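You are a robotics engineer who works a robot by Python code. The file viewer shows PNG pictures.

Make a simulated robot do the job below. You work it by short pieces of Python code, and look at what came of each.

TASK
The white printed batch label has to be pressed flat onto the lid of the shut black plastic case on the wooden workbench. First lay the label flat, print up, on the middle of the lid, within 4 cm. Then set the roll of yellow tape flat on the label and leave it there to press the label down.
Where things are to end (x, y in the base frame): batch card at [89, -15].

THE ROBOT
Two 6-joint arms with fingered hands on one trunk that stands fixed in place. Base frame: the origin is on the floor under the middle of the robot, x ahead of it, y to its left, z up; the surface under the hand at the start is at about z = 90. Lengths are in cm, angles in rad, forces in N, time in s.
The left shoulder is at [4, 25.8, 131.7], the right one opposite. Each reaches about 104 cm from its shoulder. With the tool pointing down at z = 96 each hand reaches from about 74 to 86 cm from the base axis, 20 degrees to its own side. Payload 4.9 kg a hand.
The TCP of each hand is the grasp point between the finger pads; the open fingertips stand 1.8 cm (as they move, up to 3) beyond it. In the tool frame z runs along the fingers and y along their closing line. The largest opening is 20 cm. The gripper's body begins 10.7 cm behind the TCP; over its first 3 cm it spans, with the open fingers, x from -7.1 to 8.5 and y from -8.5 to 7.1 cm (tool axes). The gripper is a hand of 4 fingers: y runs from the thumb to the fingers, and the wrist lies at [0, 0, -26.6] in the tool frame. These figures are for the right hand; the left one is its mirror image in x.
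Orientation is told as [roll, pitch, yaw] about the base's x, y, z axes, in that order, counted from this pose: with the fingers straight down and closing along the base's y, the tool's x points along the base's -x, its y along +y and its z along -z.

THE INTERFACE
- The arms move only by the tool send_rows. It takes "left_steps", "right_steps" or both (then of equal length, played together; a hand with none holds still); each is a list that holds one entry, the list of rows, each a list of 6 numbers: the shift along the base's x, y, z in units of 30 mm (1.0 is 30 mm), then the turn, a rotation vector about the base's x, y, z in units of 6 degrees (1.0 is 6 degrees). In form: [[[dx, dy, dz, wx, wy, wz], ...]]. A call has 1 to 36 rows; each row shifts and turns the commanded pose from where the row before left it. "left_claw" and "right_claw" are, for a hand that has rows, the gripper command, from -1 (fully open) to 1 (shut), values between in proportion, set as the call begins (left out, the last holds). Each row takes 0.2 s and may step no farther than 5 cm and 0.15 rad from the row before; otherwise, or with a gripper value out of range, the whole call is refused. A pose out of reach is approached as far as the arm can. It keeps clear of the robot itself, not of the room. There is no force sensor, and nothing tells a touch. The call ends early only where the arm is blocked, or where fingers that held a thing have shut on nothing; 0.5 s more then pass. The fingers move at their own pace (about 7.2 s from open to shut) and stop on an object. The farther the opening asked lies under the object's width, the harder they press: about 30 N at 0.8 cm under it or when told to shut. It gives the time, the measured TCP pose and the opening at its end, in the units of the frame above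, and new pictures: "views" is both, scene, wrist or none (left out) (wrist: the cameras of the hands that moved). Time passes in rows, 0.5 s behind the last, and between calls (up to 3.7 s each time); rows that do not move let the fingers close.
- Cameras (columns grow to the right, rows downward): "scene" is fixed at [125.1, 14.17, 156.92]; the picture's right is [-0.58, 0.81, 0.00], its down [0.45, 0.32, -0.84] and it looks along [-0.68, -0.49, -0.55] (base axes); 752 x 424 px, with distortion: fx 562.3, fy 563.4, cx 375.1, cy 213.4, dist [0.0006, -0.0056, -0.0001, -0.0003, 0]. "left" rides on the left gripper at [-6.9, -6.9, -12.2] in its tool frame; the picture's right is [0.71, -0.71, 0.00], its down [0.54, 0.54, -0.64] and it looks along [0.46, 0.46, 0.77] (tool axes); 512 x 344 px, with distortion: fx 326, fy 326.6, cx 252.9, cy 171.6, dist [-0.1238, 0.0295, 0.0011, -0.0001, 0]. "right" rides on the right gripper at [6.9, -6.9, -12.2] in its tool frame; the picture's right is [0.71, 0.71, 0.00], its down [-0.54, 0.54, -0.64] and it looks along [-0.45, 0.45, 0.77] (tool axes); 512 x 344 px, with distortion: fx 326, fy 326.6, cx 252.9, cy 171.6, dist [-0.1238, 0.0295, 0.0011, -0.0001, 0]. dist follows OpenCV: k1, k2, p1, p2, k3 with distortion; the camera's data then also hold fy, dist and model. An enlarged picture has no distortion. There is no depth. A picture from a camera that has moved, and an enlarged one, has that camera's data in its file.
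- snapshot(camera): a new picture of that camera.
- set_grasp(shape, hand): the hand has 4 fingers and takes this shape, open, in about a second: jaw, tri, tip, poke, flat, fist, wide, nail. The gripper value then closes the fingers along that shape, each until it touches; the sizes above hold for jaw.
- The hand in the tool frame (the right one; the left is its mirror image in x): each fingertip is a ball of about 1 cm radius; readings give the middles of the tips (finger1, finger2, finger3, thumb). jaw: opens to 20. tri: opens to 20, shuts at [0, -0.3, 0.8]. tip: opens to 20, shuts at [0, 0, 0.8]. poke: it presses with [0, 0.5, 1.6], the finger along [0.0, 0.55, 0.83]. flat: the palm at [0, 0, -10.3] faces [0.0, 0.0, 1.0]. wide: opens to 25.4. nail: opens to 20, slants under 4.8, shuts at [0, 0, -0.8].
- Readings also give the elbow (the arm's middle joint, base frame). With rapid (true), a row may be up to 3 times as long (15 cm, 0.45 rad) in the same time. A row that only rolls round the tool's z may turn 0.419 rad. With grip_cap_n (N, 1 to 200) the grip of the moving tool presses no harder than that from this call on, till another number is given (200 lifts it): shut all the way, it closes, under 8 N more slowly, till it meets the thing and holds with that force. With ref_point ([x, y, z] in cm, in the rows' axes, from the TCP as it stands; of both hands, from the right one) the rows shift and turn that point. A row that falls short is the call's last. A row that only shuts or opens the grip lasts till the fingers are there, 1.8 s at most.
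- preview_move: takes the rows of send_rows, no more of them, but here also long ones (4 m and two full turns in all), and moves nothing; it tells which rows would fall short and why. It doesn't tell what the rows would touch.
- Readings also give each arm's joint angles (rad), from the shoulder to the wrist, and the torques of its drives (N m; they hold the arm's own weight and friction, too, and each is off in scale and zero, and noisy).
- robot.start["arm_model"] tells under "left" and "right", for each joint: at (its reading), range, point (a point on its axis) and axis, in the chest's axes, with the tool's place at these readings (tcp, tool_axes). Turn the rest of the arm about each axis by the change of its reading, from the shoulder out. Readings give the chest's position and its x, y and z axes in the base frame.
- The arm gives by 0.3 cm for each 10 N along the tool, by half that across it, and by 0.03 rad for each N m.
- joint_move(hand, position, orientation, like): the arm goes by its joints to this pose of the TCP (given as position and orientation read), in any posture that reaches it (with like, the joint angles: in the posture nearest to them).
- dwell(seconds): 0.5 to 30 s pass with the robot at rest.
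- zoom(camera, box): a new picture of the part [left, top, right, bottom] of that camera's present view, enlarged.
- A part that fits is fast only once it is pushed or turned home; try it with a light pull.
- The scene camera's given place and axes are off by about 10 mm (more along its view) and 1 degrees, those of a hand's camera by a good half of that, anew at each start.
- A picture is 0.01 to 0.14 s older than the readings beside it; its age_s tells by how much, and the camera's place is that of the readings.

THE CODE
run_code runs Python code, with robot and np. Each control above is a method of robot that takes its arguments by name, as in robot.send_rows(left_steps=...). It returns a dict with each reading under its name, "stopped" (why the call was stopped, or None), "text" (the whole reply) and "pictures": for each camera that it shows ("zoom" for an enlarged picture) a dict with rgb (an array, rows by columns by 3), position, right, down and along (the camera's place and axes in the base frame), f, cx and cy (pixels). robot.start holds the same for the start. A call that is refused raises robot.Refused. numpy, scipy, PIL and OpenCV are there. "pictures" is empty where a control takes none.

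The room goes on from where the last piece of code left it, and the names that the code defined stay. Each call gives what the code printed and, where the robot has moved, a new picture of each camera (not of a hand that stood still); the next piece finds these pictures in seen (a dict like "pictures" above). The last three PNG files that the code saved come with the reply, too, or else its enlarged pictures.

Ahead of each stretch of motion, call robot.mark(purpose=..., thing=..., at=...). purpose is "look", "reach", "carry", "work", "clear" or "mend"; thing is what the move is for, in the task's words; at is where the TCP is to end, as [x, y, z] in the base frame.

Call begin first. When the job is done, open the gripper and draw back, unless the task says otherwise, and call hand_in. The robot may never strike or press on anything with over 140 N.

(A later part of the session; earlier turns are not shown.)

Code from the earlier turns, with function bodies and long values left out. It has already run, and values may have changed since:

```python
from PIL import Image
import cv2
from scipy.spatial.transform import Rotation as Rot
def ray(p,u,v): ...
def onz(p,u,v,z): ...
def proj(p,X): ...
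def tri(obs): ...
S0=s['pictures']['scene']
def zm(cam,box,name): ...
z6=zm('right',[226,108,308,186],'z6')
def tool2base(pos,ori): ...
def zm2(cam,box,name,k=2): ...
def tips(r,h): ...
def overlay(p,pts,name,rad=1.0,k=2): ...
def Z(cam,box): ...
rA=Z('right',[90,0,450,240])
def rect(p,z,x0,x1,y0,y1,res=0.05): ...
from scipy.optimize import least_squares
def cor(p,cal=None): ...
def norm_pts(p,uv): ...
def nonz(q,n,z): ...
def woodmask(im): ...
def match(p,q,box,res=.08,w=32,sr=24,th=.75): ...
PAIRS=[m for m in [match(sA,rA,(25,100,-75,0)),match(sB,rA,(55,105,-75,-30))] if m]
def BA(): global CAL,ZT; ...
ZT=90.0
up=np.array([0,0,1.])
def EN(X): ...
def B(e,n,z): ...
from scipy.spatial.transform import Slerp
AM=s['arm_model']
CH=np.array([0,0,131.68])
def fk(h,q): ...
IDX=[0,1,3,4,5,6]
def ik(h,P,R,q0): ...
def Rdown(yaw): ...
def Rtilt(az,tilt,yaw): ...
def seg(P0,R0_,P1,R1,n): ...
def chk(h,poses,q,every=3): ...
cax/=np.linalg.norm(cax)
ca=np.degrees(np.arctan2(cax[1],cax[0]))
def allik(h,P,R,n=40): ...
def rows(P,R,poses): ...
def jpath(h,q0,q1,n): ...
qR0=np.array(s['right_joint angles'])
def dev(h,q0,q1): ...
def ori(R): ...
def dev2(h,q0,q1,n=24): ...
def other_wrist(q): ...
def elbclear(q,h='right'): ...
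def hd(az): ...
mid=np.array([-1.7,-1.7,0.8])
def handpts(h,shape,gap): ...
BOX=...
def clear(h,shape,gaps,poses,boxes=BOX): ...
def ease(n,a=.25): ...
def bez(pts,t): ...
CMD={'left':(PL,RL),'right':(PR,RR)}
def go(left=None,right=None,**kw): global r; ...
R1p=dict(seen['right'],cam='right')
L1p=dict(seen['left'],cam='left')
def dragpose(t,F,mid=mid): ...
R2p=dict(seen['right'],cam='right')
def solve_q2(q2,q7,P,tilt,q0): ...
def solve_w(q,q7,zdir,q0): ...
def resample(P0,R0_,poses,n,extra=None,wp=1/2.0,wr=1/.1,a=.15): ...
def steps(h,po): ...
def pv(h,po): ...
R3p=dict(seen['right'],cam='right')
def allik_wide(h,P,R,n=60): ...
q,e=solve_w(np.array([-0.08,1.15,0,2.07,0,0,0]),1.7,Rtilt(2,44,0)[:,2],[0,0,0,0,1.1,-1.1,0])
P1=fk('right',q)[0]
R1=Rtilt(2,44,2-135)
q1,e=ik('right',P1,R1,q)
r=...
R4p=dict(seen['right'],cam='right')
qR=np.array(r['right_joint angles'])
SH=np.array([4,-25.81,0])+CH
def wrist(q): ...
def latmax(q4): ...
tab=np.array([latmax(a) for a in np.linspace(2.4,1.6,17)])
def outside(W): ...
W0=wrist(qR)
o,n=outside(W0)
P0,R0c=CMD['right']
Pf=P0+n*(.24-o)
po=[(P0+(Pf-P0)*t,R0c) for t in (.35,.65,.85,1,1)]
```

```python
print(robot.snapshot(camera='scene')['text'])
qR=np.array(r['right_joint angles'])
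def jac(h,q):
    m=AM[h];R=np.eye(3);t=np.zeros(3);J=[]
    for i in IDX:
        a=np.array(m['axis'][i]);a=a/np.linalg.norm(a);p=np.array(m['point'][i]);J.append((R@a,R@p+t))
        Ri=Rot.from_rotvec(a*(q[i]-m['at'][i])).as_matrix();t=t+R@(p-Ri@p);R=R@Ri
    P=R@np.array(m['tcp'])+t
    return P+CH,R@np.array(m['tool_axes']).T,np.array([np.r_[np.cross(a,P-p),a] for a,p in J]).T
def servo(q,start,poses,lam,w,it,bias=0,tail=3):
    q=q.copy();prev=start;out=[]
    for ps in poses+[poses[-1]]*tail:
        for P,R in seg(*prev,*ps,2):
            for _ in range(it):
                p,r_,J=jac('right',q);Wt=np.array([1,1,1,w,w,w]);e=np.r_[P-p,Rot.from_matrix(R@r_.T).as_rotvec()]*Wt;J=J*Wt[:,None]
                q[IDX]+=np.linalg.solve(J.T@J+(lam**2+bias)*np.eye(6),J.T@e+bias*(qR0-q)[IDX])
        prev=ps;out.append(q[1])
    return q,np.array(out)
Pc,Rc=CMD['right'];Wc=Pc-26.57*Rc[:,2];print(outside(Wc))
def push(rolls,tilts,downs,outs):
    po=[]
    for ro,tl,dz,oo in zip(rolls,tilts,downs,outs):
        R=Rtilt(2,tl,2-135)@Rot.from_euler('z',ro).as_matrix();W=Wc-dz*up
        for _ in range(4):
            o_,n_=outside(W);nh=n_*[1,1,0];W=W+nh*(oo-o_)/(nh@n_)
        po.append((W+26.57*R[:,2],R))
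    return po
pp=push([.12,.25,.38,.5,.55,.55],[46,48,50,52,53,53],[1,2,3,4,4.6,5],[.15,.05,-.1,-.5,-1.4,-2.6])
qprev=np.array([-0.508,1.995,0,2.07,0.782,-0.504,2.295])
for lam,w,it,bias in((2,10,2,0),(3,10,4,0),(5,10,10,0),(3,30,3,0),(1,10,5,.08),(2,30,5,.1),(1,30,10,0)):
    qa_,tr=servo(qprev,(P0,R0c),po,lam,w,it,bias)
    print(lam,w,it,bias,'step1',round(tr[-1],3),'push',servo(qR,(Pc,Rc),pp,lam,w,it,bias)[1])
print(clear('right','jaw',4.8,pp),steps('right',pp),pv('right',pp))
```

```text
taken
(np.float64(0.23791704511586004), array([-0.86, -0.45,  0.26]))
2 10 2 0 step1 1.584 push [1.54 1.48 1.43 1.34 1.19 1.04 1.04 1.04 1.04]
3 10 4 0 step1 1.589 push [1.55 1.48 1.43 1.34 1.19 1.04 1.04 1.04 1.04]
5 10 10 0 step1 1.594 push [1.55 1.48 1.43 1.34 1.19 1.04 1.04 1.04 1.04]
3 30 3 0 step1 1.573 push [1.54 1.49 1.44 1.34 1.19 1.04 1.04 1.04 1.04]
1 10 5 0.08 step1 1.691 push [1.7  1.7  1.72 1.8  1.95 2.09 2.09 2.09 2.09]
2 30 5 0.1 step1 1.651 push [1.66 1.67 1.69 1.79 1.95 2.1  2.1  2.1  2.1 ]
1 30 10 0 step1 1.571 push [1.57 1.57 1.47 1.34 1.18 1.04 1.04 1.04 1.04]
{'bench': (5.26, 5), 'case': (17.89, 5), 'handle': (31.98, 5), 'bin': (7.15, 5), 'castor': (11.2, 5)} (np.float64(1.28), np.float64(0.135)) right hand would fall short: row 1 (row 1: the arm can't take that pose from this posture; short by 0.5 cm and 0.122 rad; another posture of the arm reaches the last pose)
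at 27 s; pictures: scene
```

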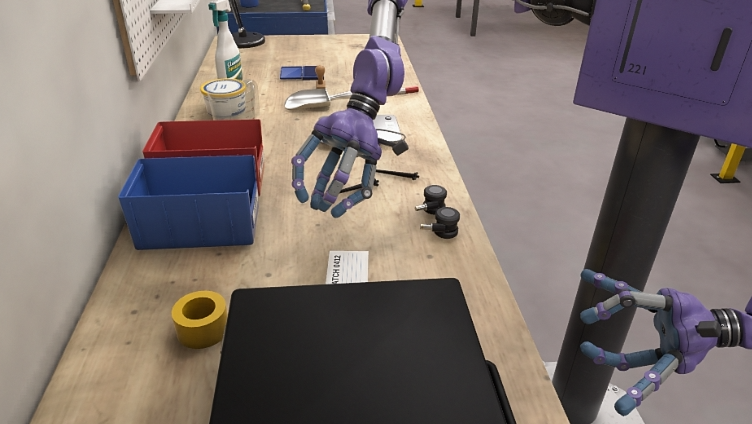

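```python
r=robot.dwell(seconds=0.5);print(r['text'])
```

```text
t: 27.9
left_position: [51.34, 5.43, 90.51]
left_orientation: [-1.362, 0.003, 0.492]
left_finger_gap: 4.98
left_shape: tip
left_fingertips: [[-14.62, 0.0, -1.48], [0.03, 3.47, 0.87], [14.57, 0.0, -1.32], [0.02, -3.47, 0.77]]
left_joint angles: [-0.218, 0.094, 0.0, 1.904, 1.723, -1.285, 2.175]
left_joint torques: [11.63, -0.72, -0.47, 12.29, 1.65, 0.82, -0.26]
left_elbow: [-1.11, 29.27, 94.77]
right_position: [60.0, -45.07, 101.27]
right_orientation: [0.601, 0.507, -2.158]
right_finger_gap: 4.78
right_shape: jaw
right_fingertips: [[3.37, -0.01, 0.76], [0.01, 3.32, 0.83], [-3.37, -0.01, 0.75], [-0.02, -3.36, 0.8]]
right_joint angles: [-0.321, 1.625, 0.0, 2.105, 1.047, -0.777, 1.876]
right_joint torques: [15.43, 19.15, -0.42, 1.01, -1.15, 0.48, 0.4]
right_elbow: [7.77, -63.32, 132.56]
chest position: [-0.03, -0.05, 131.56]
chest axes: [[1.0, 0.0, 0.0], [0.0, 1.0, 0.0], [0.0, 0.0, 1.0]]
at 28 s; pictures: scene
```

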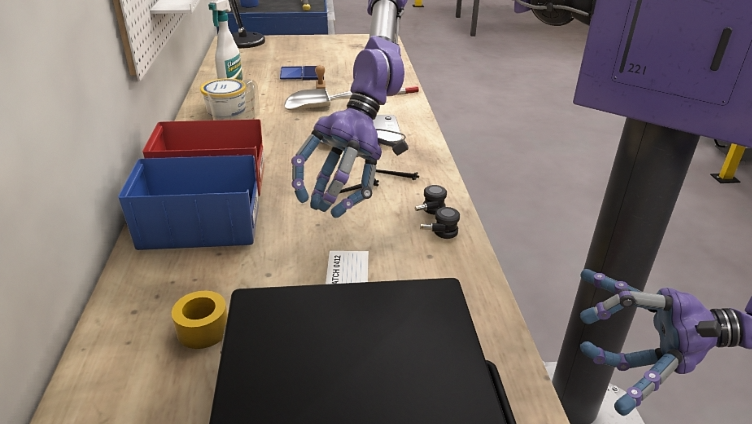

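```python
pp=push([.13,.27,.41,.52],[46,47.5,49,50.5],[1.2,2.2,3.2,4.0],[-.01,-.02,-.06,-.25])
for lam,w,it,bias in((2,10,2,0),(5,10,2,0),(5,10,10,0),(3,30,3,0),(1,10,5,.03),(1,30,10,0)):
    print(lam,w,it,bias,'push',servo(qR,(Pc,Rc),pp,lam,w,it,bias)[1])
v=pv('right',pp);st=steps('right',pp);print(clear('right','jaw',4.8,pp),st,v)
if v.startswith('every') and st[1]<.15:
    robot.mark(purpose='mend',thing='white printed batch label',at=pp[-1][0].tolist())
    go(right=pp);print(outside(wrist(r['right_joint angles'])))
```

```text
2 10 2 0 push [1.54 1.47 1.43 1.39 1.4  1.41 1.41]
5 10 2 0 push [1.55 1.48 1.42 1.37 1.37 1.37 1.38]
5 10 10 0 push [1.54 1.47 1.43 1.39 1.4  1.4  1.41]
3 30 3 0 push [1.53 1.47 1.44 1.4  1.41 1.41 1.41]
1 10 5 0.03 push [1.68 1.68 1.68 1.73 1.74 1.74 1.74]
1 30 10 0 push [1.54 1.52 1.49 1.41 1.41 1.41 1.41]
{'bench': (5.43, 3), 'case': (20.34, 0), 'handle': (33.55, 1), 'bin': (8.03, 3), 'castor': (11.05, 3)} (np.float64(0.79), np.float64(0.142)) every row is in reach
stopped None t 29.4
right pos [ 61.24 -45.51  99.48] EN [ 15.95 -74.61  99.48] err [0.09 0.04 0.01] [ 0.11 -0.14  0.32] gap 4.78
 q [-0.318, 1.417, 0.0, 2.08, 0.843, -0.744, 2.346] tau [14.61, 17.81, -0.43, 3.23, -1.15, 0.62, 0.4]
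 tips [[3.37, -0.01, 0.76], [0.01, 3.32, 0.83], [-3.37, -0.01, 0.75], [-0.02, -3.36, 0.8]]
[[ 18.57 -75.59 101.51]
 [ 14.87 -77.86  99.63]
 [ 14.25 -74.35  96.49]
 [ 18.03 -72.12  98.28]]
["right joints allow a turn about the tool's z of: [0.698, -5.236]"]
(np.float64(-0.22566602279801098), array([-0.84, -0.41,  0.35]))
at 29 s; pictures: scene, right
```

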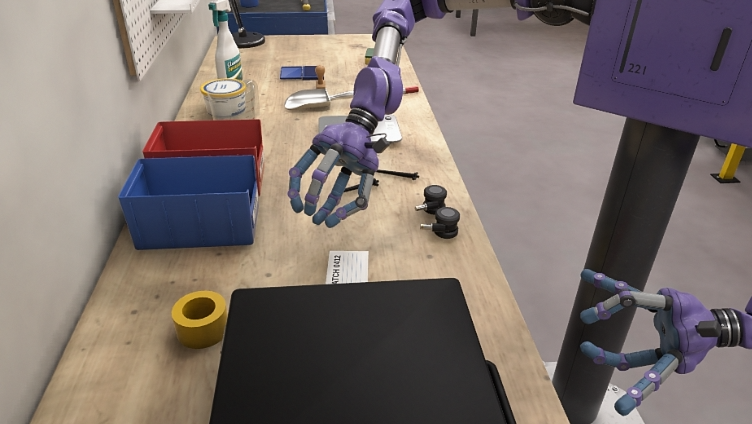

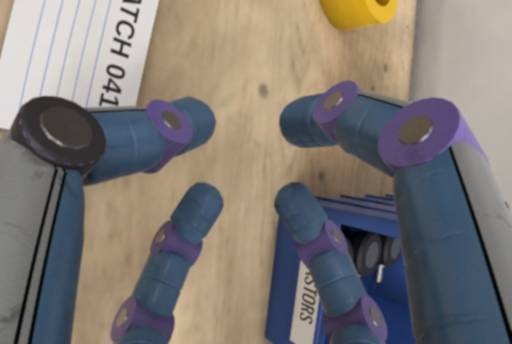

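```python
R5p=dict(seen['right'],cam='right')
ze=Z('scene',[330,0,480,85]);overlay(cor(ze),[r['right_elbow']],'elb',rad=7.8,k=1)
for p in (R2p,R3p,R4p,R5p):
    m=match(rA,p,(45,95,-65,-15),th=.7)
    if m:PAIRS.append(m)
BA()
C=np.array([onz(cor(z6),u,v,ZT) for u,v in [(124.5,68),(328,27),(378,288.5),(200,319.5)]])
print(C,[np.linalg.norm(C[i]-C[(i+1)%4]) for i in range(4)],np.mean(C,0))
print([onz(cor(R3p),u,v,ZT) for u,v in [(235,208),(130.5,208),(137,22.5),(245,37)]])
```

```text
matches 13 mean shift [-0.11  0.36  0.  ]
matches 11 mean shift [0.25 0.37 0.  ]
matches 14 mean shift [-0.08  0.42  0.  ]
matches 15 mean shift [0.03 0.46 0.  ]
known [ 0.09 -0.02 -0.13 -0.04 -0.05  0.03  0.12  0.09]
known [-0.17 -0.05 -0.05 -0.09  0.03 -0.11 -0.1  -0.1 ]
known [-0.06 -0.07 -0.18 -0.16]
known [-0.01  0.02  0.   -0.01]
pair 96 0.017391603401414102
pair 26 0.01773480681470474
pair 13 0.02752178145202322
pair 11 0.03893281536014115
pair 14 0.03233078571427228
pair 15 0.04531567137514969
scene [-0.3   0.   -1.33] [-0.43  0.08 -0.93]
right [ 0.12 -0.74  0.63] [-0.04  0.23  0.18]
left [-0.13  0.19 -0.22] [-0.08 -0.07 -0.04]
ZT 89.97939976106342 0.04579156547983697
[[ 60.21 -43.33  89.98]
 [ 55.77 -37.15  89.98]
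 [ 66.14 -29.7   89.98]
 [ 70.58 -35.9   89.98]] [np.float64(7.610691928182853), np.float64(12.765119261832451), np.float64(7.6269655367451925), np.float64(12.757921210557335)] [ 63.17 -36.52  89.98]
[array([ 60.09, -43.59,  89.98]), array([ 55.62, -37.31,  89.98]), array([ 66.  , -29.84,  89.98]), array([ 70.49, -36.03,  89.98])]
at 29 s; pictures: elb.png
```

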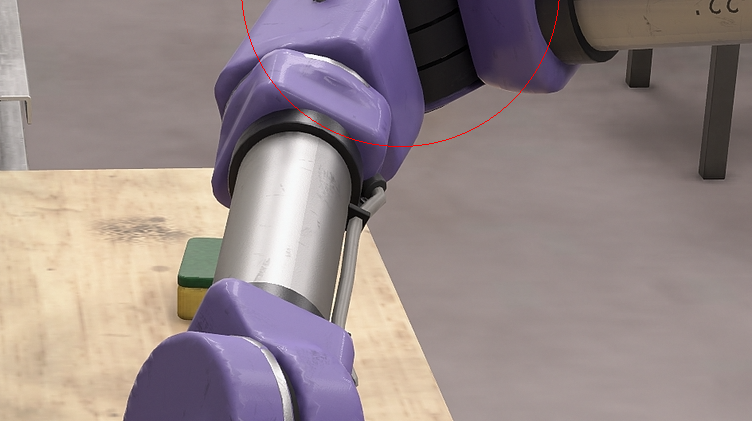

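```python
ZT=90.0
cc=np.array([63.08,-36.66,90.]);F0=cc-2.9*cax+up
def elbow_box(h,q,back=5,out=8,lat=5.5):
    pts=fk(h,q)[2];E_=pts[3];f=pts[5]-pts[4];f/=np.linalg.norm(f)
    o=(pts[4]-E_)-((pts[4]-E_)@f)*f;o/=np.linalg.norm(o);l=np.cross(f,o)
    return np.array([E_+a*f+b*o+c*l for a in np.linspace(-back,16,12) for b in(-4,0,4,out) for c in np.linspace(-lat,lat,7)])
def elbc(q,h='right',**k):
    X=EN(elbow_box(h,q,**k));a=X[:,1]+40;b=X[:,2]-90
    return np.where((a<0)&(b<0),np.maximum(a,b),np.hypot(np.maximum(a,0),np.maximum(b,0))).min()
qR=np.array(r['right_joint angles'])
print('elbow in left cam',proj(cor(L1p),r['right_elbow']))
for dz in (0,6):
  print('dz',dz)
  for tl in (30,38,46,54,62):
    row=[]
    for az in (10,0,-10,-20,-30,-40,-50,-60):
        R=Rtilt(az,tl,az-135);q,e=ik('right',F0+dz*up-R@mid,R,[0.1,0.3,0,2,0.6,-1.7,1.9]);row.append('%5.1f/%4.1f(%5.2f)'%(elbc(q),elbclear(q),q[1]))
    print(tl,' '.join(row))
```

```text
elbow in left cam [[687.15 154.84]]
dz 0
30   0.2/11.1( 0.56)  -0.8/ 9.9( 0.49)  -0.7/ 8.7( 0.42)  -0.5/ 8.1( 0.33)  -1.0/ 8.0( 0.25)  -0.7/ 8.4( 0.18)  -0.5/ 9.0( 0.12)   0.0/ 9.5( 0.08)
38   1.6/12.4( 0.66)  -0.2/10.3( 0.56)  -0.1/ 8.6( 0.45)  -0.3/ 8.2( 0.33)  -0.1/ 8.9( 0.21)   0.4/10.1( 0.12)   1.1/11.1( 0.04)   1.7/11.7(-0.01)
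46   3.8/14.3( 0.76)   0.9/11.3( 0.62)   0.7/ 9.2( 0.47)   0.6/ 9.5( 0.31)   1.3/11.4( 0.16)   2.3/13.3( 0.04)   3.0/14.5(-0.05)   3.4/14.9(-0.10)
54   6.2/16.2( 0.83)   2.6/12.3( 0.67)   2.0/10.3( 0.47)   1.8/11.8( 0.28)   2.7/14.7( 0.10)   3.7/17.1(-0.03)   4.3/18.3(-0.13)   4.6/18.3(-0.18)
62   7.6/17.3( 0.85)   3.8/13.1( 0.67)   3.4/11.9( 0.46)   2.9/14.5( 0.24)   3.5/18.0( 0.05)   4.9/20.6(-0.10)   5.9/21.6(-0.19)   5.8/21.2(-0.24)
dz 6
30   2.1/12.9( 0.61)   0.7/11.5( 0.54)  -0.5/10.3( 0.45)  -0.7/ 9.2( 0.36)  -0.7/ 8.7( 0.27)  -0.4/ 8.7( 0.20)  -0.2/ 9.2( 0.13)   0.0/ 9.8( 0.08)
38   4.1/14.7( 0.74)   1.5/12.3( 0.63)  -1.0/ 9.9( 0.50)  -0.7/ 8.2( 0.36)  -1.1/ 8.1( 0.24)  -0.5/ 9.0( 0.13)   0.5/10.2( 0.04)   1.3/11.0(-0.01)
46   7.8/18.0( 0.89)   3.2/13.9( 0.73)  -0.2/ 9.9( 0.54)  -0.5/ 8.2( 0.35)  -0.1/ 9.5( 0.18)   1.8/11.7( 0.05)   3.2/13.3(-0.05)   4.0/14.0(-0.11)
54  12.5/21.9( 1.02)   5.3/15.8( 0.81)   0.8/10.3( 0.57)   0.2/ 9.6( 0.33)   2.3/12.6( 0.12)   4.3/15.6(-0.04)   5.6/17.3(-0.15)   6.1/17.7(-0.20)
62  15.5/24.9( 1.11)   6.8/17.0( 0.85)   2.4/11.0( 0.57)   2.3/12.0( 0.29)   4.3/16.2( 0.06)   6.0/19.6(-0.11)   7.0/21.2(-0.22)   7.3/21.1(-0.28)
at 29 s; pictures: none, as the robot has not moved
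```

```python
BOX['castor']=([0,-51.2,90],[14.5,-45.5,95]);BOX['pin']=([2,-55,90],[14,-50,93.2])
def track(h,poses,q):
    Q=[]
    for P,R in poses:
        q,e=ik(h,P,R,q);Q.append(q)
        if e>.2:print('IK short',P,e)
    return np.array(Q)
Pc,Rc=CMD['right']
for A0,A1,T0,T1 in((-22,60,54,50),(-22,60,57,50),(-14,66,56,50)):
    F1=B(39,-41.5,91)-2.9*hd(ca+A1-A0);FM=B(26,-46,91)
    Ph,Rh=dragpose(0,F0+1.2*up)
    sl=Slerp([0,1],Rot.from_matrix([Rc,Rh]))
    pa=[(Pc+(Ph-Pc)*(1-(1-t)**1.6),sl(t**1.3).as_matrix()) for t in np.linspace(0,1,13)[1:]]
    Q=track('right',pa,qR-[0,.1,0,0,0,0,0]);print(Q[:,1],np.array([elbc(q) for q in Q]))
    print(clear('right','jaw',4.8,pa),steps('right',pa))
    print(servo(qR,(Pc,Rc),pa,5,10,2)[1])
    dg=[dragpose(t,bez([F0,FM,F1],t)) for t in np.linspace(0,1,13)]
    Q=track('right',dg,Q[-1]);print('drag',Q[:,1],np.array([elbc(q) for q in Q]));print(clear('right','jaw',4.8,dg),pv('right',pa+dg));print()
```

```text
[1.23 1.1  0.99 0.89 0.79 0.7  0.61 0.53 0.45 0.37 0.31 0.25] [19.86 15.5  11.26  7.71  4.7   2.16  1.22  1.21  1.03  0.95  1.36  1.82]
{'bench': (1.2, 11), 'case': (12.46, 11), 'handle': (21.71, 11), 'bin': (8.72, 0), 'castor': (4.2, 11), 'pin': (3.36, 11)} (np.float64(1.1), np.float64(0.045))
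[1.35 1.23 1.08 0.95 0.83 0.73 0.64 0.55 0.47 0.4  0.33 0.27 0.25 0.25
 0.25]
drag [ 0.24  0.21  0.18  0.15  0.12  0.1   0.07  0.05  0.03  0.01 -0.01 -0.02
 -0.04] [1.92 3.22 4.32 5.26 5.92 6.31 6.37 6.17 5.77 5.12 4.45 3.64 2.91]
{'bench': (0.0, 0), 'case': (2.96, 12), 'handle': (6.67, 12), 'bin': (14.55, 0), 'castor': (-0.01, 3), 'pin': (0.96, 3)} every row is in reach

[1.23 1.1  0.99 0.89 0.79 0.69 0.6  0.52 0.44 0.36 0.29 0.23] [19.9  15.61 11.34  7.74  4.68  2.09  1.51  1.57  1.43  1.5   1.9   2.39]
{'bench': (1.2, 11), 'case': (12.69, 11), 'handle': (21.85, 11), 'bin': (8.75, 0), 'castor': (3.57, 11), 'pin': (2.62, 11)} (np.float64(1.1), np.float64(0.048))
[1.35 1.23 1.09 0.95 0.83 0.73 0.63 0.54 0.46 0.38 0.31 0.25 0.24 0.23
 0.23]
drag [ 0.23  0.2   0.18  0.15  0.13  0.11  0.08  0.06  0.04  0.02 -0.   -0.02
 -0.04] [2.39 3.64 4.69 5.54 6.12 6.38 6.38 6.13 5.7  5.05 4.38 3.6  2.91]
{'bench': (0.0, 0), 'case': (2.96, 12), 'handle': (6.67, 12), 'bin': (14.68, 0), 'castor': (-0.59, 2), 'pin': (0.65, 3)} every row is in reach

[1.24 1.12 1.02 0.93 0.84 0.76 0.69 0.62 0.56 0.5  0.45 0.4 ] [20.07 16.3  12.4   9.14  6.37  4.02  2.04  1.77  1.93  1.82  1.84  1.74]
{'bench': (1.2, 10), 'case': (14.57, 11), 'handle': (23.69, 11), 'bin': (8.72, 0), 'castor': (4.37, 11), 'pin': (2.96, 11)} (np.float64(1.11), np.float64(0.046))
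[1.36 1.25 1.11 0.98 0.88 0.79 0.71 0.64 0.57 0.52 0.46 0.42 0.41 0.4
 0.4 ]
drag [ 0.39  0.38  0.36  0.34  0.31  0.27  0.23  0.19  0.15  0.1   0.06  0.03
 -0.  ] [2.05 2.84 3.53 4.07 4.42 4.57 4.47 4.25 3.85 3.37 2.89 2.35 2.02]
{'bench': (0.0, 0), 'case': (2.9, 12), 'handle': (6.84, 12), 'bin': (14.74, 0), 'castor': (-0.34, 3), 'pin': (0.98, 4)} every row is in reach
at 29 s; pictures: scene
```

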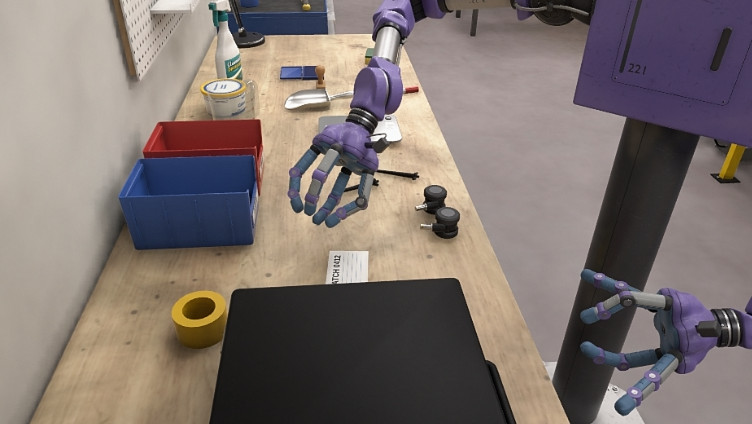

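```python
print('scale',EN([onz(cor(S0),u/2,v/2,92) for u,v in[(803,278),(790,230),(637,285)]]),'marker',EN(onz(cor(S0),836/2,178/2,91)),'tie',EN(onz(cor(S0),836/2,352/2,91)))
def boxd(X,lo,hi): return np.linalg.norm(np.maximum(0,np.maximum(np.array(lo)-X,X-np.array(hi))),axis=-1)
A0,A1=-20,62
def dragpose(t,F,mid=mid):
    az=A0+(A1-A0)*t;R=Rtilt(az,float(bez([[56],[36],[46],[49]],t)[0]),az-135);return F-R@mid,R
F1=B(39,-41.5,91)-2.9*hd(ca+A1-A0)
def Fpath(t): return bez([F0,B(29,-62,91),B(26.5,-46.5,91),F1],t)
def cardpts(c,a):
    u,v=hd(a),hd(a+90);return np.array([c+x*u+y*v for x in np.linspace(-6.35,6.35,9) for y in(-3.8,0,3.8)])
Ph,Rh=dragpose(0,F0+1.0*up)
pa=[]
for t in np.linspace(0,1,13)[1:]:
    az=2+(A0-2)*t**1.3;R=Rtilt(az,float(bez([[50.5],[62],[56]],t)[0]),az-135)@Rot.from_euler('z',.52*(1-t**1.3)).as_matrix()
    pa.append((Pc+(Ph-Pc)*(1-(1-t)**1.6),R))
Q=track('right',pa,qR-[0,.1,0,0,0,0,0]);print(Q[:,1],np.array([elbc(q) for q in Q]),np.array([boxd(EN(elbow_box('right',q)),[-42,-76,90],[-20,-48,92.5]).min() for q in Q]))
print(clear('right','jaw',4.8,pa),steps('right',pa));print(servo(qR,(Pc,Rc),pa,5,10,2)[1],servo(qR,(Pc,Rc),pa,2,10,10)[1])
ts=np.linspace(0,1,17)
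dg=[dragpose(t,Fpath(t)) for t in ts]
Q=track('right',dg,Q[-1]);print('drag',Q[:,1],np.array([elbc(q) for q in Q]));print(clear('right','jaw',4.8,dg),pv('right',pa+dg))
for k in('case','castor','pin'):
    print(k,min(boxd(EN(cardpts(Fpath(t)+2.9*hd(ca+82*t),ca+82*t)),*BOX[k]).min() for t in ts))
```

```text
scale [[-27.68 -52.31  92.  ]
 [-42.98 -52.17  92.  ]
 [-27.02 -73.98  92.  ]] marker [-64.84 -42.07  91.  ] tie [ -9.93 -50.66  91.  ]
[1.27 1.14 1.03 0.92 0.82 0.72 0.63 0.55 0.47 0.4  0.33 0.28] [20.39 17.07 12.97  9.18  5.91  3.2   2.71  2.71  2.31  1.97  1.95  2.02] [17.89 14.57 10.48  7.39  5.94  5.48  5.7   5.51  5.23  5.3   6.26  7.62]
{'bench': (0.98, 10), 'case': (13.1, 11), 'handle': (22.25, 11), 'bin': (8.8, 0), 'castor': (3.77, 11), 'pin': (2.6, 10)} (np.float64(1.12), np.float64(0.05))
[1.34 1.23 1.1  0.97 0.86 0.75 0.66 0.57 0.49 0.42 0.35 0.29 0.28 0.28
 0.28] [1.27 1.14 1.03 0.92 0.82 0.72 0.63 0.55 0.47 0.4  0.33 0.28 0.28 0.28
 0.28]
drag [ 0.27  0.27  0.27  0.26  0.25  0.23  0.21  0.19  0.17  0.15  0.12  0.1
  0.07  0.04  0.02 -0.01 -0.04] [2.12 1.72 1.53 1.47 1.45 1.55 1.9  2.18 2.64 2.92 3.27 3.44 3.58 3.5
 3.32 3.06 2.77]
{'bench': (0.0, 0), 'case': (2.93, 16), 'handle': (6.65, 16), 'bin': (14.65, 0), 'castor': (2.64, 8), 'pin': (1.76, 0)} every row is in reach
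case 2.136652780628485
castor 8.970216767068614
pin 8.066243581677707
at 29 s; pictures: scene
```

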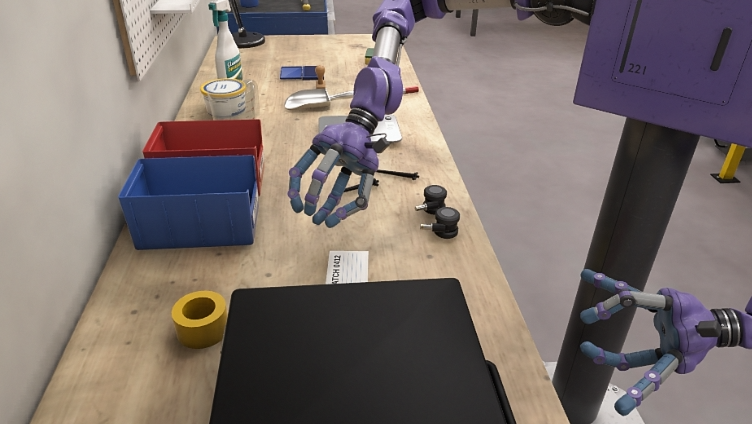

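```python
robot.mark(purpose='reach',thing='white printed batch label',at=(Ph-up).tolist())
go(right=pa[:5])
ze=Z('scene',[340,30,520,160])
overlay(cor(ze),elbow_box('right',np.array(r['right_joint angles'])).reshape(12,4,7,3)[:,[0,3]][:,:,[0,6]].reshape(-1,3),'elb',rad=.1,k=2)
```

```text
stopped None t 30.9
right pos [ 61.3  -41.58  96.44] EN [ 18.59 -71.7   96.44] err [ 0.02 -0.05 -0.13] [ 0.04 -0.15 -0.03] gap 4.78
 q [-0.215, 0.819, 0.0, 2.135, 0.546, -1.038, 2.068] tau [13.79, 14.46, -0.47, 9.01, -1.29, 0.78, 0.44]
 tips [[3.37, -0.01, 0.76], [0.01, 3.32, 0.83], [-3.37, -0.01, 0.75], [-0.02, -3.36, 0.8]]
[[ 21.2  -72.38  98.6 ]
 [ 17.42 -74.83  97.16]
 [ 16.87 -71.92  93.46]
 [ 20.73 -69.53  94.81]]
["right joints allow a turn about the tool's z of: [0.873, -5.061]"]
at 31 s; pictures: scene, right, elb.png
```

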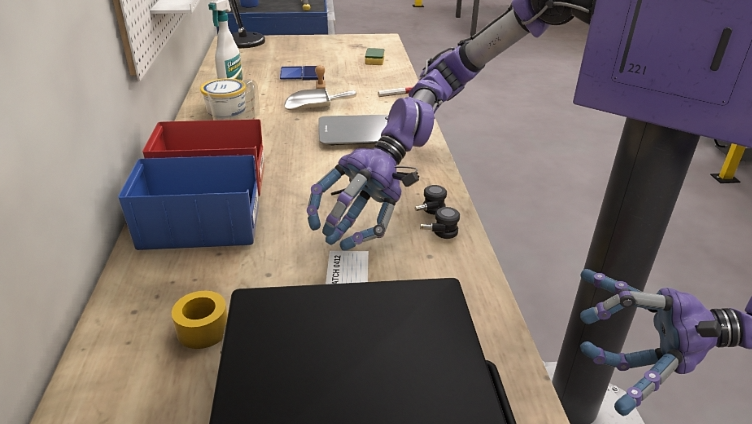

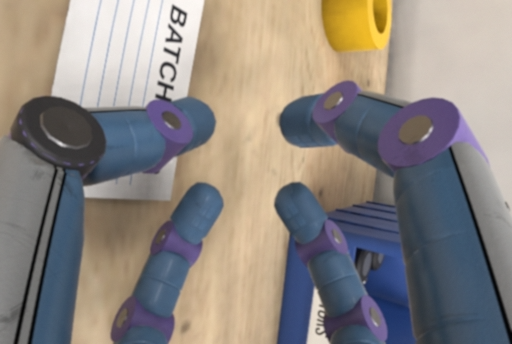

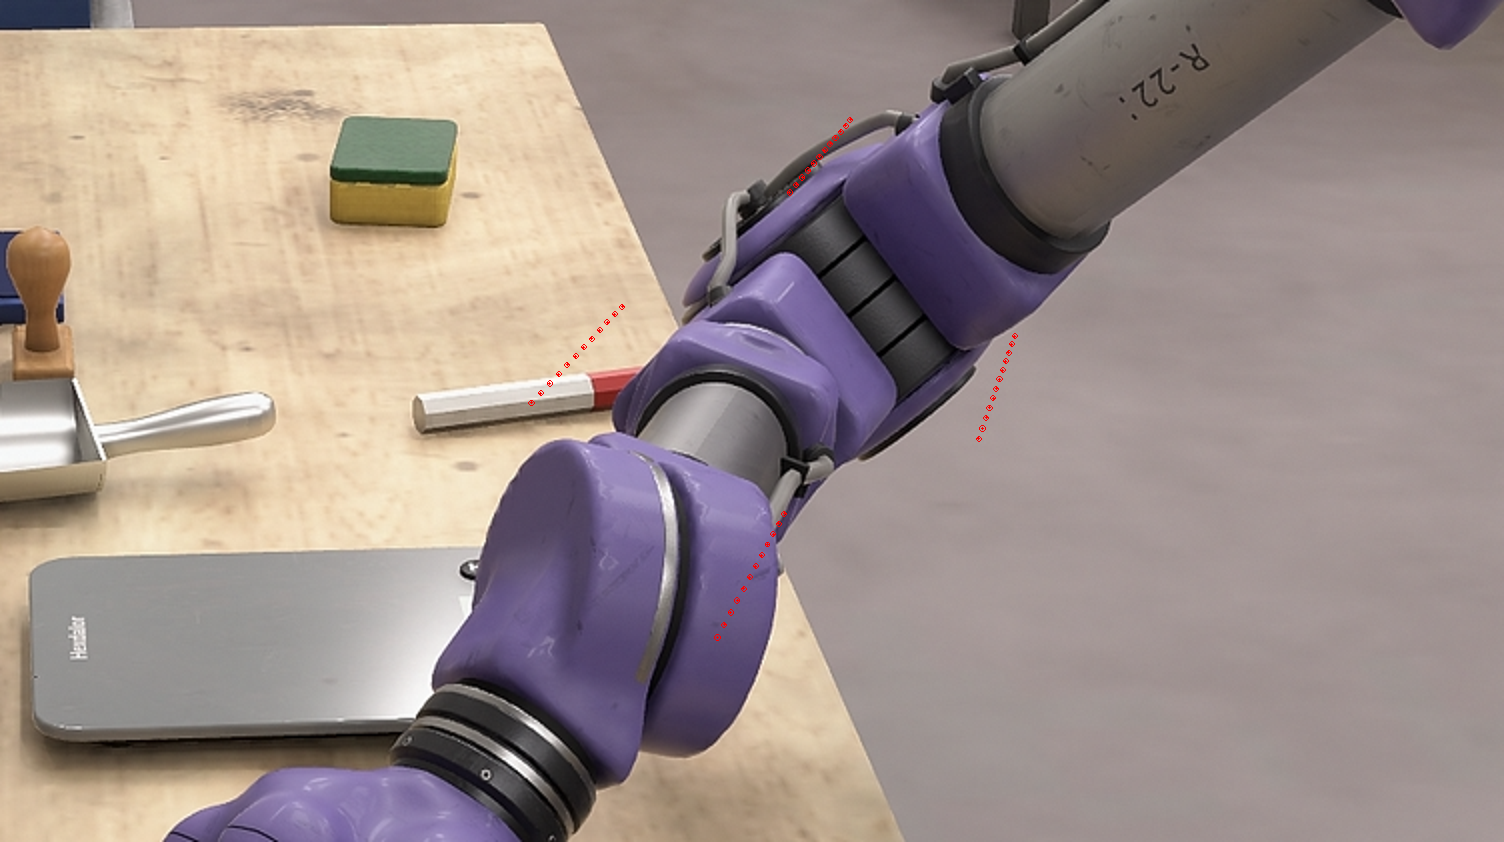

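```python
po=pa[5:]+[(Ph-z*up,Rh) for z in (.5,.9,1.15,1.25)]
go(right=po)
```

```text
stopped None t 33.5
right pos [ 61.32 -38.51  93.68] EN [ 20.63 -69.41  93.68] err [-0.05  0.08  0.49] [ 0.13 -0.16 -0.13] gap 4.78
 q [-0.115, 0.265, 0.0, 2.112, 0.19, -1.3, 1.667] tau [9.93, 3.55, -0.48, 6.97, -0.55, -0.07, 0.42]
 tips [[3.37, -0.01, 0.76], [0.01, 3.32, 0.83], [-3.26, 0.22, 0.7], [0.01, -3.21, 0.71]]
[[ 23.66 -69.99  95.24]
 [ 19.53 -72.29  95.16]
 [ 18.18 -70.04  91.5 ]
 [ 22.32 -67.72  91.41]]
["right joints allow a turn about the tool's z of: [1.222, -4.538]"]
at 33 s; pictures: scene, right
```

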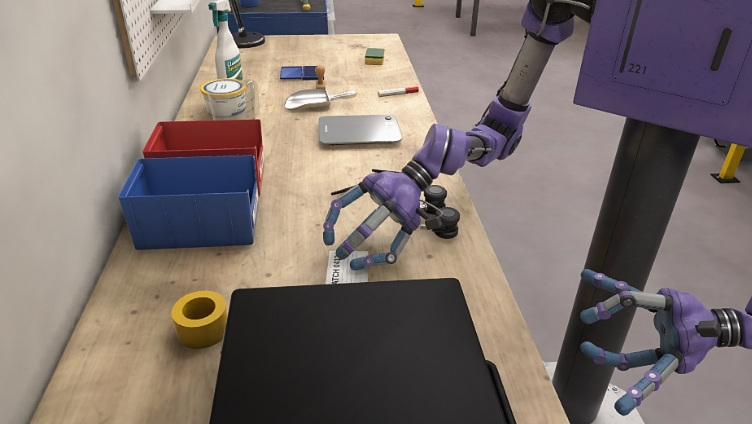

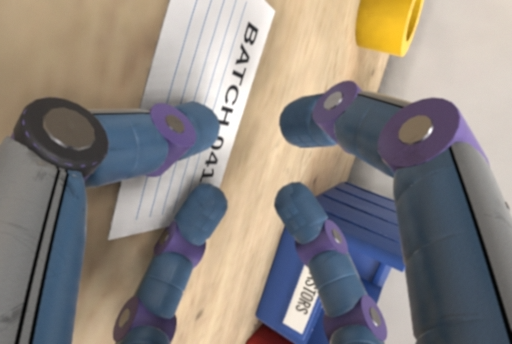

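```python
R6p=dict(seen['right'],cam='right')
print([onz(cor(R6p),u,v,ZT) for u,v in [(108.5,239),(274.5,10)]])
robot.mark(purpose='work',thing='white printed batch label',at=dragpose(1,F1)[0].tolist())
ts=ease(7,.2)*.3
go(right=[dragpose(t,Fpath(t)-.2*up) for t in ts])
```

```text
[array([ 55.85, -37.62,  90.  ]), array([ 70.75, -36.23,  90.  ])]
stopped None t 35.4
right pos [ 60.91 -28.66  93.43] EN [ 26.83 -61.74  93.43] err [0.17 0.01 0.36] [-0.2  -0.16  0.04] gap 4.83
 q [-0.031, 0.222, 0.0, 2.135, 0.667, -1.55, 1.29] tau [11.17, 2.34, -0.38, 7.83, 0.4, 0.24, 0.55]
 tips [[3.37, -0.01, 0.76], [0.01, 3.32, 0.83], [-3.31, -0.11, 0.84], [0.01, -3.43, 0.8]]
[[ 30.03 -61.14  94.57]
 [ 27.24 -64.95  94.53]
 [ 24.59 -62.9   91.13]
 [ 27.37 -59.12  91.14]]
["right joints allow a turn about the tool's z of: [1.571, -4.189]"]
at 35 s; pictures: scene, right
```

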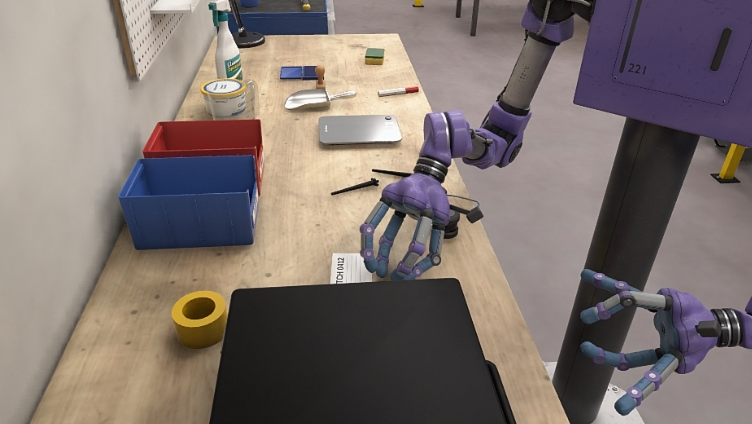

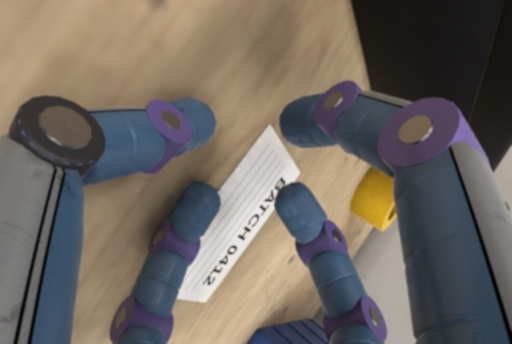

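```python
R7p=dict(seen['right'],cam='right')
def whitemask(im):
    h=cv2.cvtColor(im,cv2.COLOR_RGB2HSV);return (h[...,1]<42)&(h[...,2]>135)
def fitcard(ps,x0,z=None,verb=True):
    "fit centre, angle and height of the label to its edges in the pictures ps"
    x=np.array(x0,float)
    for sr in (14,6,4):
        obs=[]
        for p in ps:
            q=cor(p);im=p['rgb'].astype(np.float32);sat=cv2.cvtColor(p['rgb'],cv2.COLOR_RGB2HSV)[...,1].astype(np.float32);wm=whitemask(p['rgb']);wd=woodmask(p['rgb'])
            c=np.array([x[0],x[1],x[3]])
            for k,(a,b) in enumerate(((6.35,3.81),(3.81,6.35),(6.35,3.81),(3.81,6.35))):
                n_=hd(x[2]+90*k);t_=hd(x[2]+90*k+90)
                for tt in np.linspace(-b+.4,b-.4,14):
                    X=c+a*n_+tt*t_
                    if (X-q['position'])@q['along']<3: continue
                    u0,u1,u2=proj(q,[X,X+.1*t_,X+.1*n_]);d=u1-u0;d=np.array([-d[1],d[0]])/np.linalg.norm(d);d*=np.sign(d@(u2-u0))
                    ss=np.arange(-sr,sr+.01,.25);U=u0+ss[:,None]*d
                    if U.min()<1 or U[:,0].max()>im.shape[1]-2 or U[:,1].max()>im.shape[0]-2: continue
                    i0,i1=np.round(U[0]).astype(int),np.round(U[-1]).astype(int)
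                    if not(wm[i0[1],i0[0]] and wd[i1[1],i1[0]]):continue
                    v=cv2.remap(im[...,2],U[None,:,0].astype(np.float32),U[None,:,1].astype(np.float32),cv2.INTER_LINEAR)[0]
                    th=(v[0]+v[-1])/2;j=np.where(v>th)[0]
                    if len(j)==0 or j[-1]>=len(v)-1:continue
                    j=j[-1];obs.append((*ray(q,*(u0+(ss[j]+.25*(v[j]-th)/(v[j]-v[j+1]))*d)),k,a))
        O=np.array([o[0] for o in obs]);D=np.array([o[1] for o in obs]);K=np.array([o[2] for o in obs]);A=np.array([o[3] for o in obs])
        def f(y):
            zz=y[3] if z is None else z;X=O+D*((zz-O[:,2])/D[:,2])[:,None];an=np.radians(y[2]+90*K)
            return np.r_[(X[:,0]-y[0])*np.cos(an)+(X[:,1]-y[1])*np.sin(an)-A,y[3]-zz]
        o=least_squares(f,x,loss='cauchy',f_scale=.08);x=o.x
    if verb:print(x,'EN',EN([x[0],x[1],x[3]]),np.bincount(K,minlength=4),np.round(np.median(abs(o.fun)),3))
    return x
for p in (R1p,R2p,R3p,R6p,rA): fitcard([p],[63.08,-36.66,ca,90.1])
fitcard([R1p,R2p,R3p,R4p,R5p],[63.08,-36.66,ca,90.1])
w1=Z('right',[160,110,320,315]);Image.fromarray(w1['rgb']).resize((1024,692),Image.BICUBIC).save('w1.png')
print([onz(cor(R7p),u,v,90.1) for u,v in [(271,124),(299,172),(206,302)]])
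Image.fromarray(R6p['rgb']).resize((1536,1032),Image.BICUBIC).save('w2.png')
w3=zm2('scene',[315,230,450,295],'w3')
```

```text
[ 63.08 -36.85  35.75  90.2 ] EN [ 23.05 -69.32  90.2 ] [ 6  4  5 12] 0.004
[ 63.08 -36.76  35.79  90.18] EN [ 23.12 -69.25  90.18] [12  9  3  6] 0.004
[ 63.01 -36.63  35.77  90.24] EN [ 23.14 -69.11  90.24] [14  9  6 14] 0.006
[ 63.18 -36.78  36.01  90.16] EN [ 23.18 -69.34  90.16] [ 1  7  6 12] 0.005
[ 62.89 -36.73  35.66  90.41] EN [ 22.99 -69.1   90.41] [14 14 14 14] 0.006
[ 63.01 -36.67  35.77  90.31] EN [ 23.12 -69.14  90.31] [31 23 29 48] 0.048
[array([ 66.22, -29.  ,  90.1 ]), array([ 70.44, -34.85,  90.1 ]), array([ 60.49, -42.66,  90.1 ])]
w3 3133.9 334.6 -63.0
at 35 s; pictures: w1.png, w2.png, w3.png
```

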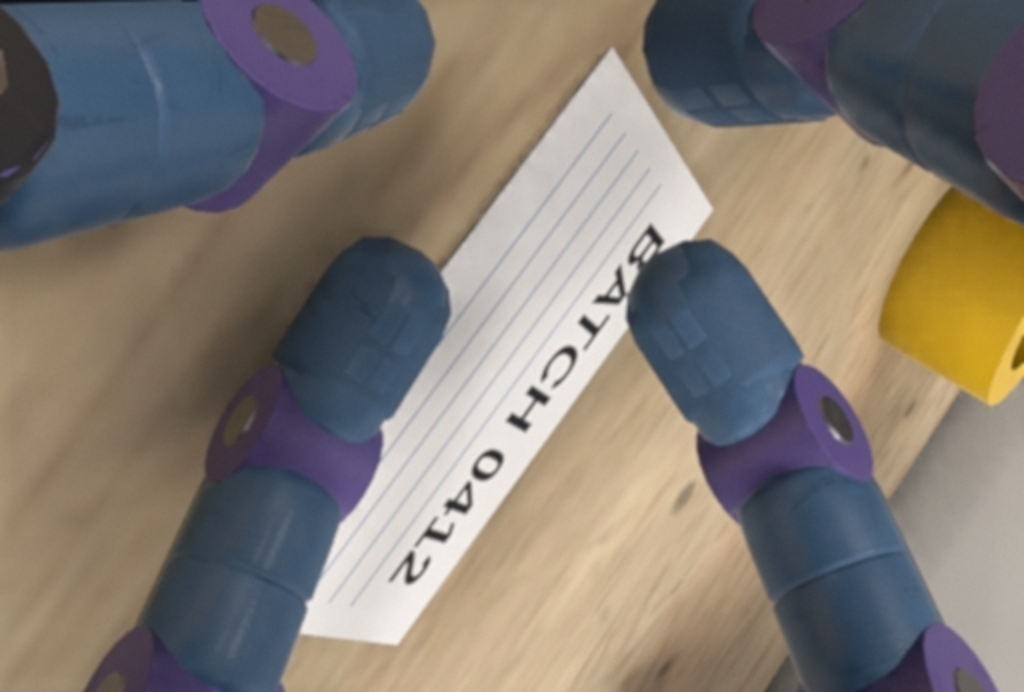

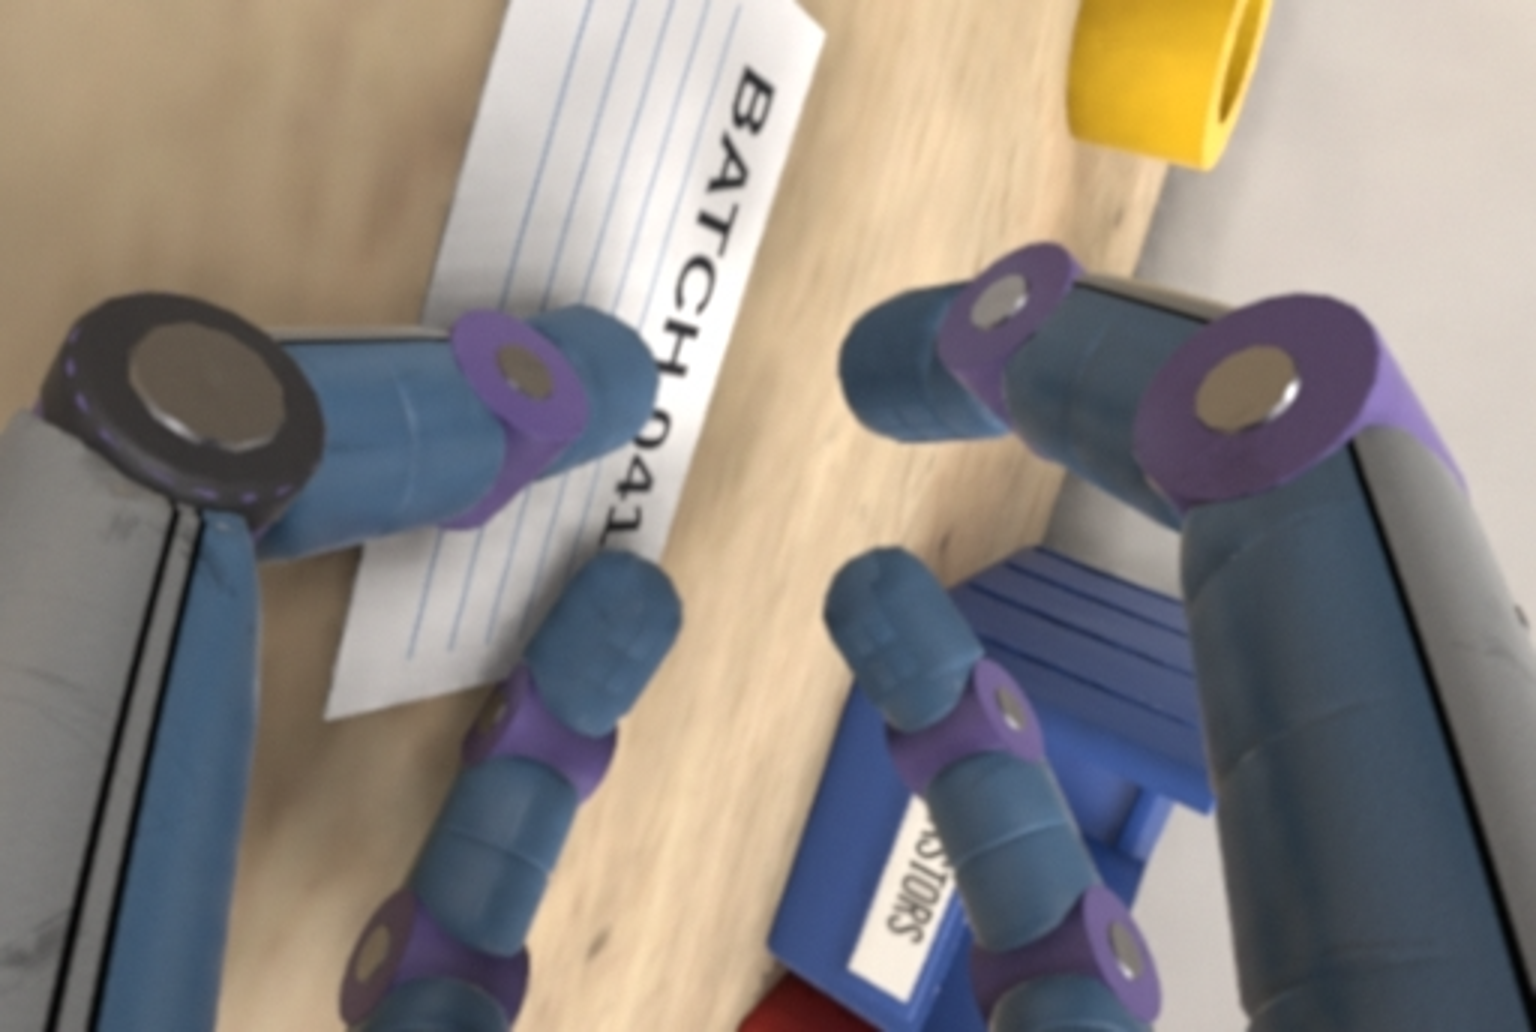

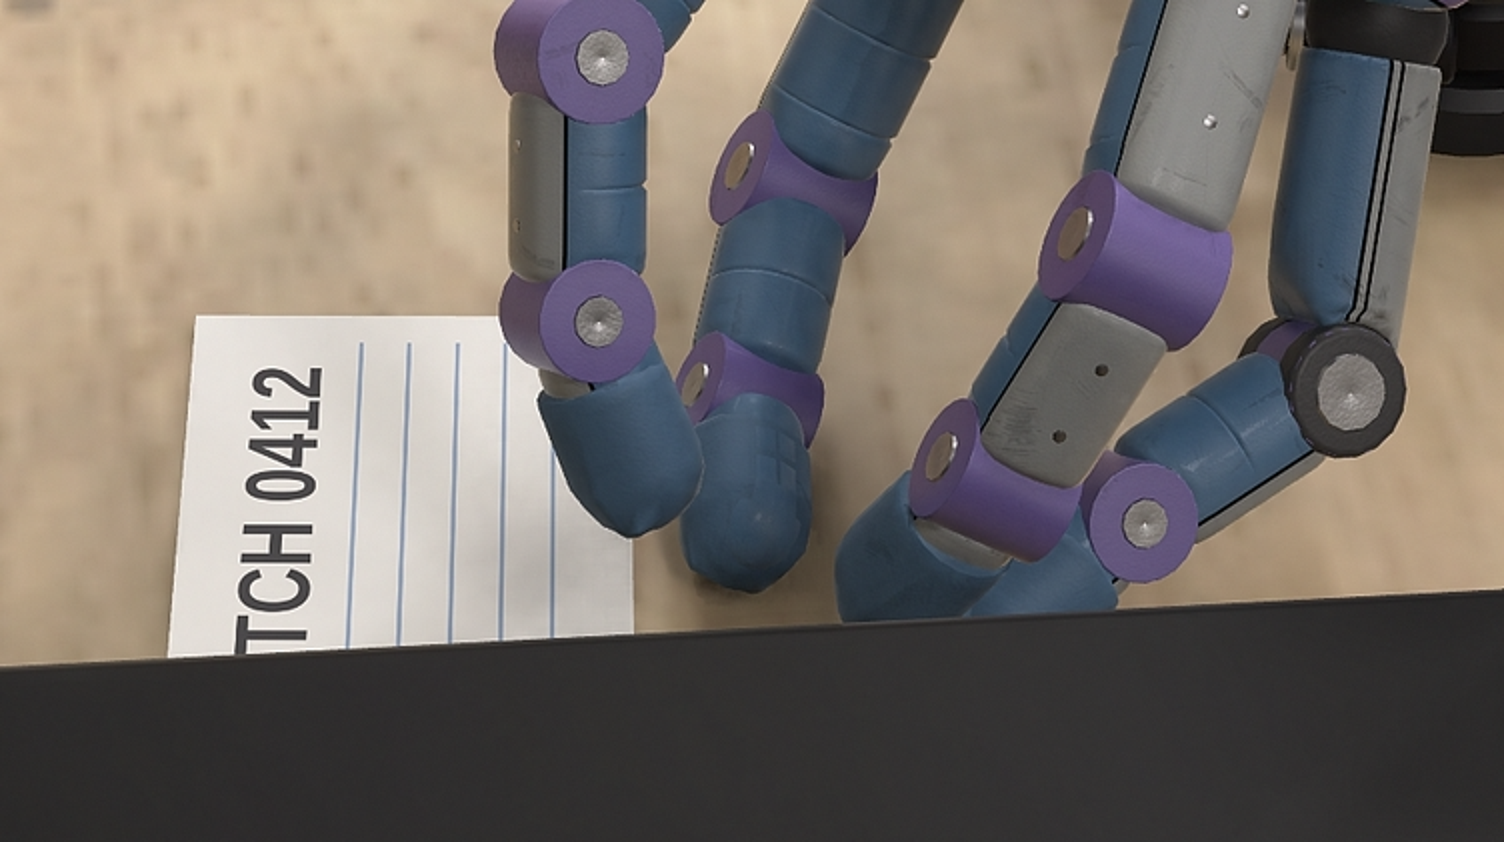

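```python
xc=fitcard([R7p,w1],[63.3,-35.8,38,90.2])
D=[([0.182,2.056,0,1.95,-1.669,1.908,1.677],[13.49,19.05,0,-5.58,-0.59,-0.12,0.39]),
([-0.714,2.313,0,2.295,2.253,1.562,-0.234],[20.3,9.35,0,-1.5,-1.51,0.75,0.45]),
([-0.742,2.302,0,2.059,2.358,0.492,0.452],[22.34,9.3,0,-2.22,-0.82,1.02,0.44]),
([-0.649,2.328,0,2.087,0.161,-0.368,3.03],[21.05,10.73,0,-3.15,-0.9,-0.87,0.39]),
([-0.627,2.323,0,1.991,1.058,-0.192,3.03],[22.53,10.97,0,-4.11,-0.7,0.38,0.41]),
([-0.508,1.995,0,2.07,0.782,-0.504,2.295],[18.56,15.68,0,-1.66,-1.06,0.05,0.44]),
([-0.321,1.625,0,2.105,1.049,-0.777,1.876],[15.3,19.0,0,1.03,-1.2,0.45,0.43]),
([-0.318,1.417,0,2.08,0.843,-0.744,2.346],[14.61,17.81,0,3.23,-1.15,0.62,0.4]),
([-0.215,0.819,0,2.135,0.546,-1.038,2.068],[13.79,14.46,0,9.01,-1.29,0.78,0.44])]
def greg(q):
    def hts(q):
        P,R,p=fk('right',q);return np.array([p[3][2],p[5][2],P[2]])/100
    q=np.array(q,float);return np.array([(hts(q+1e-4*np.eye(7)[i])-hts(q))/1e-4 for i in IDX])
A=np.vstack([np.c_[greg(q),np.eye(6)] for q,_ in D]);b=np.concatenate([np.array(t)[IDX] for _,t in D]);sg=np.array([.5,.5,.3,.07,.07,.04]);W=np.tile(1/sg,len(D))
gx=np.linalg.lstsq(A*W[:,None],b*W,rcond=None)[0];print(gx,(A@gx-b).reshape(-1,6).std(0))
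def force(q,t,pt=None):
    q=np.array(q,float);dt=np.array(t)[IDX]-np.c_[greg(q),np.eye(6)]@gx
    P,R,J=jac('right',q);o=(R@mid-up) if pt is None else pt
    Jv=(J[:3]+np.cross(J[3:].T,o).T)/100
    F=np.linalg.lstsq(-Jv.T/sg[:,None],dt/sg,rcond=None)[0];return F,dt,dt+Jv.T@F
print(force([-0.115,0.265,0,2.112,0.19,-1.3,1.667],[9.93,3.55,0,6.97,-0.55,-0.07,0.42]))
print(force(r['right_joint angles'],r['right_joint torques']))
P,R=tool2base(r['right_position'],r['right_orientation'])
for nm,(u,v) in (('DIP',(334,100)),('PIP',(415,131))):
    o,d=ray(cor(R7p),u,v);o=(o-P)@R;d=d@R;print(nm,o+d*(-1.2-o[1])/d[1])
w3['cam']='scene'
for nm,(u,v) in (('DIP',(599,320)),('PIP',(602,57))):
    o,d=ray(cor(w3),u/2,v/2);o=(o-P)@R;d=d@R;print(nm,o+d*(1.2-o[0])/d[0])
l1=Z('left',[300,0,480,100]);Image.fromarray(l1['rgb']).resize((1024,692),Image.BICUBIC).save('l1.png');print(proj(cor(L1p),tips(r,'right')))
overlay(cor(w3),tips(r,'right'),'w3',k=2)
```

```text
[ 63.19 -35.69  36.78  90.15] EN [ 23.91 -68.52  90.15] [28 12 14 22] 0.015
[38.55 21.03  7.2   2.27 -0.62  0.2  -0.54 -0.07  0.42] [0.46 0.65 0.19 0.03 0.06 0.02]
(array([-1.66,  0.59,  8.78]), array([-3.85, -1.55, -4.91,  0.68, -0.88, -0.  ]), array([ 0.45, -0.69, -0.05, -0.  , -0.02, -0.  ]))
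(array([ 1.18, -3.21,  7.32]), array([-4.03, -1.27, -3.59,  1.01, -0.72,  0.13]), array([ 0.53,  0.22, -0.1 ,  0.01, -0.02,  0.03]))
DIP [ 5.45 -1.2  -1.1 ]
PIP [ 7.02 -1.2  -4.75]
DIP [ 1.2   5.22 -1.02]
PIP [ 1.2   6.86 -4.79]
[[344.24 -29.14]
 [350.24 -27.31]
 [343.34   9.81]
 [336.74  11.74]]
at 35 s; pictures: l1.png, w3.png
```

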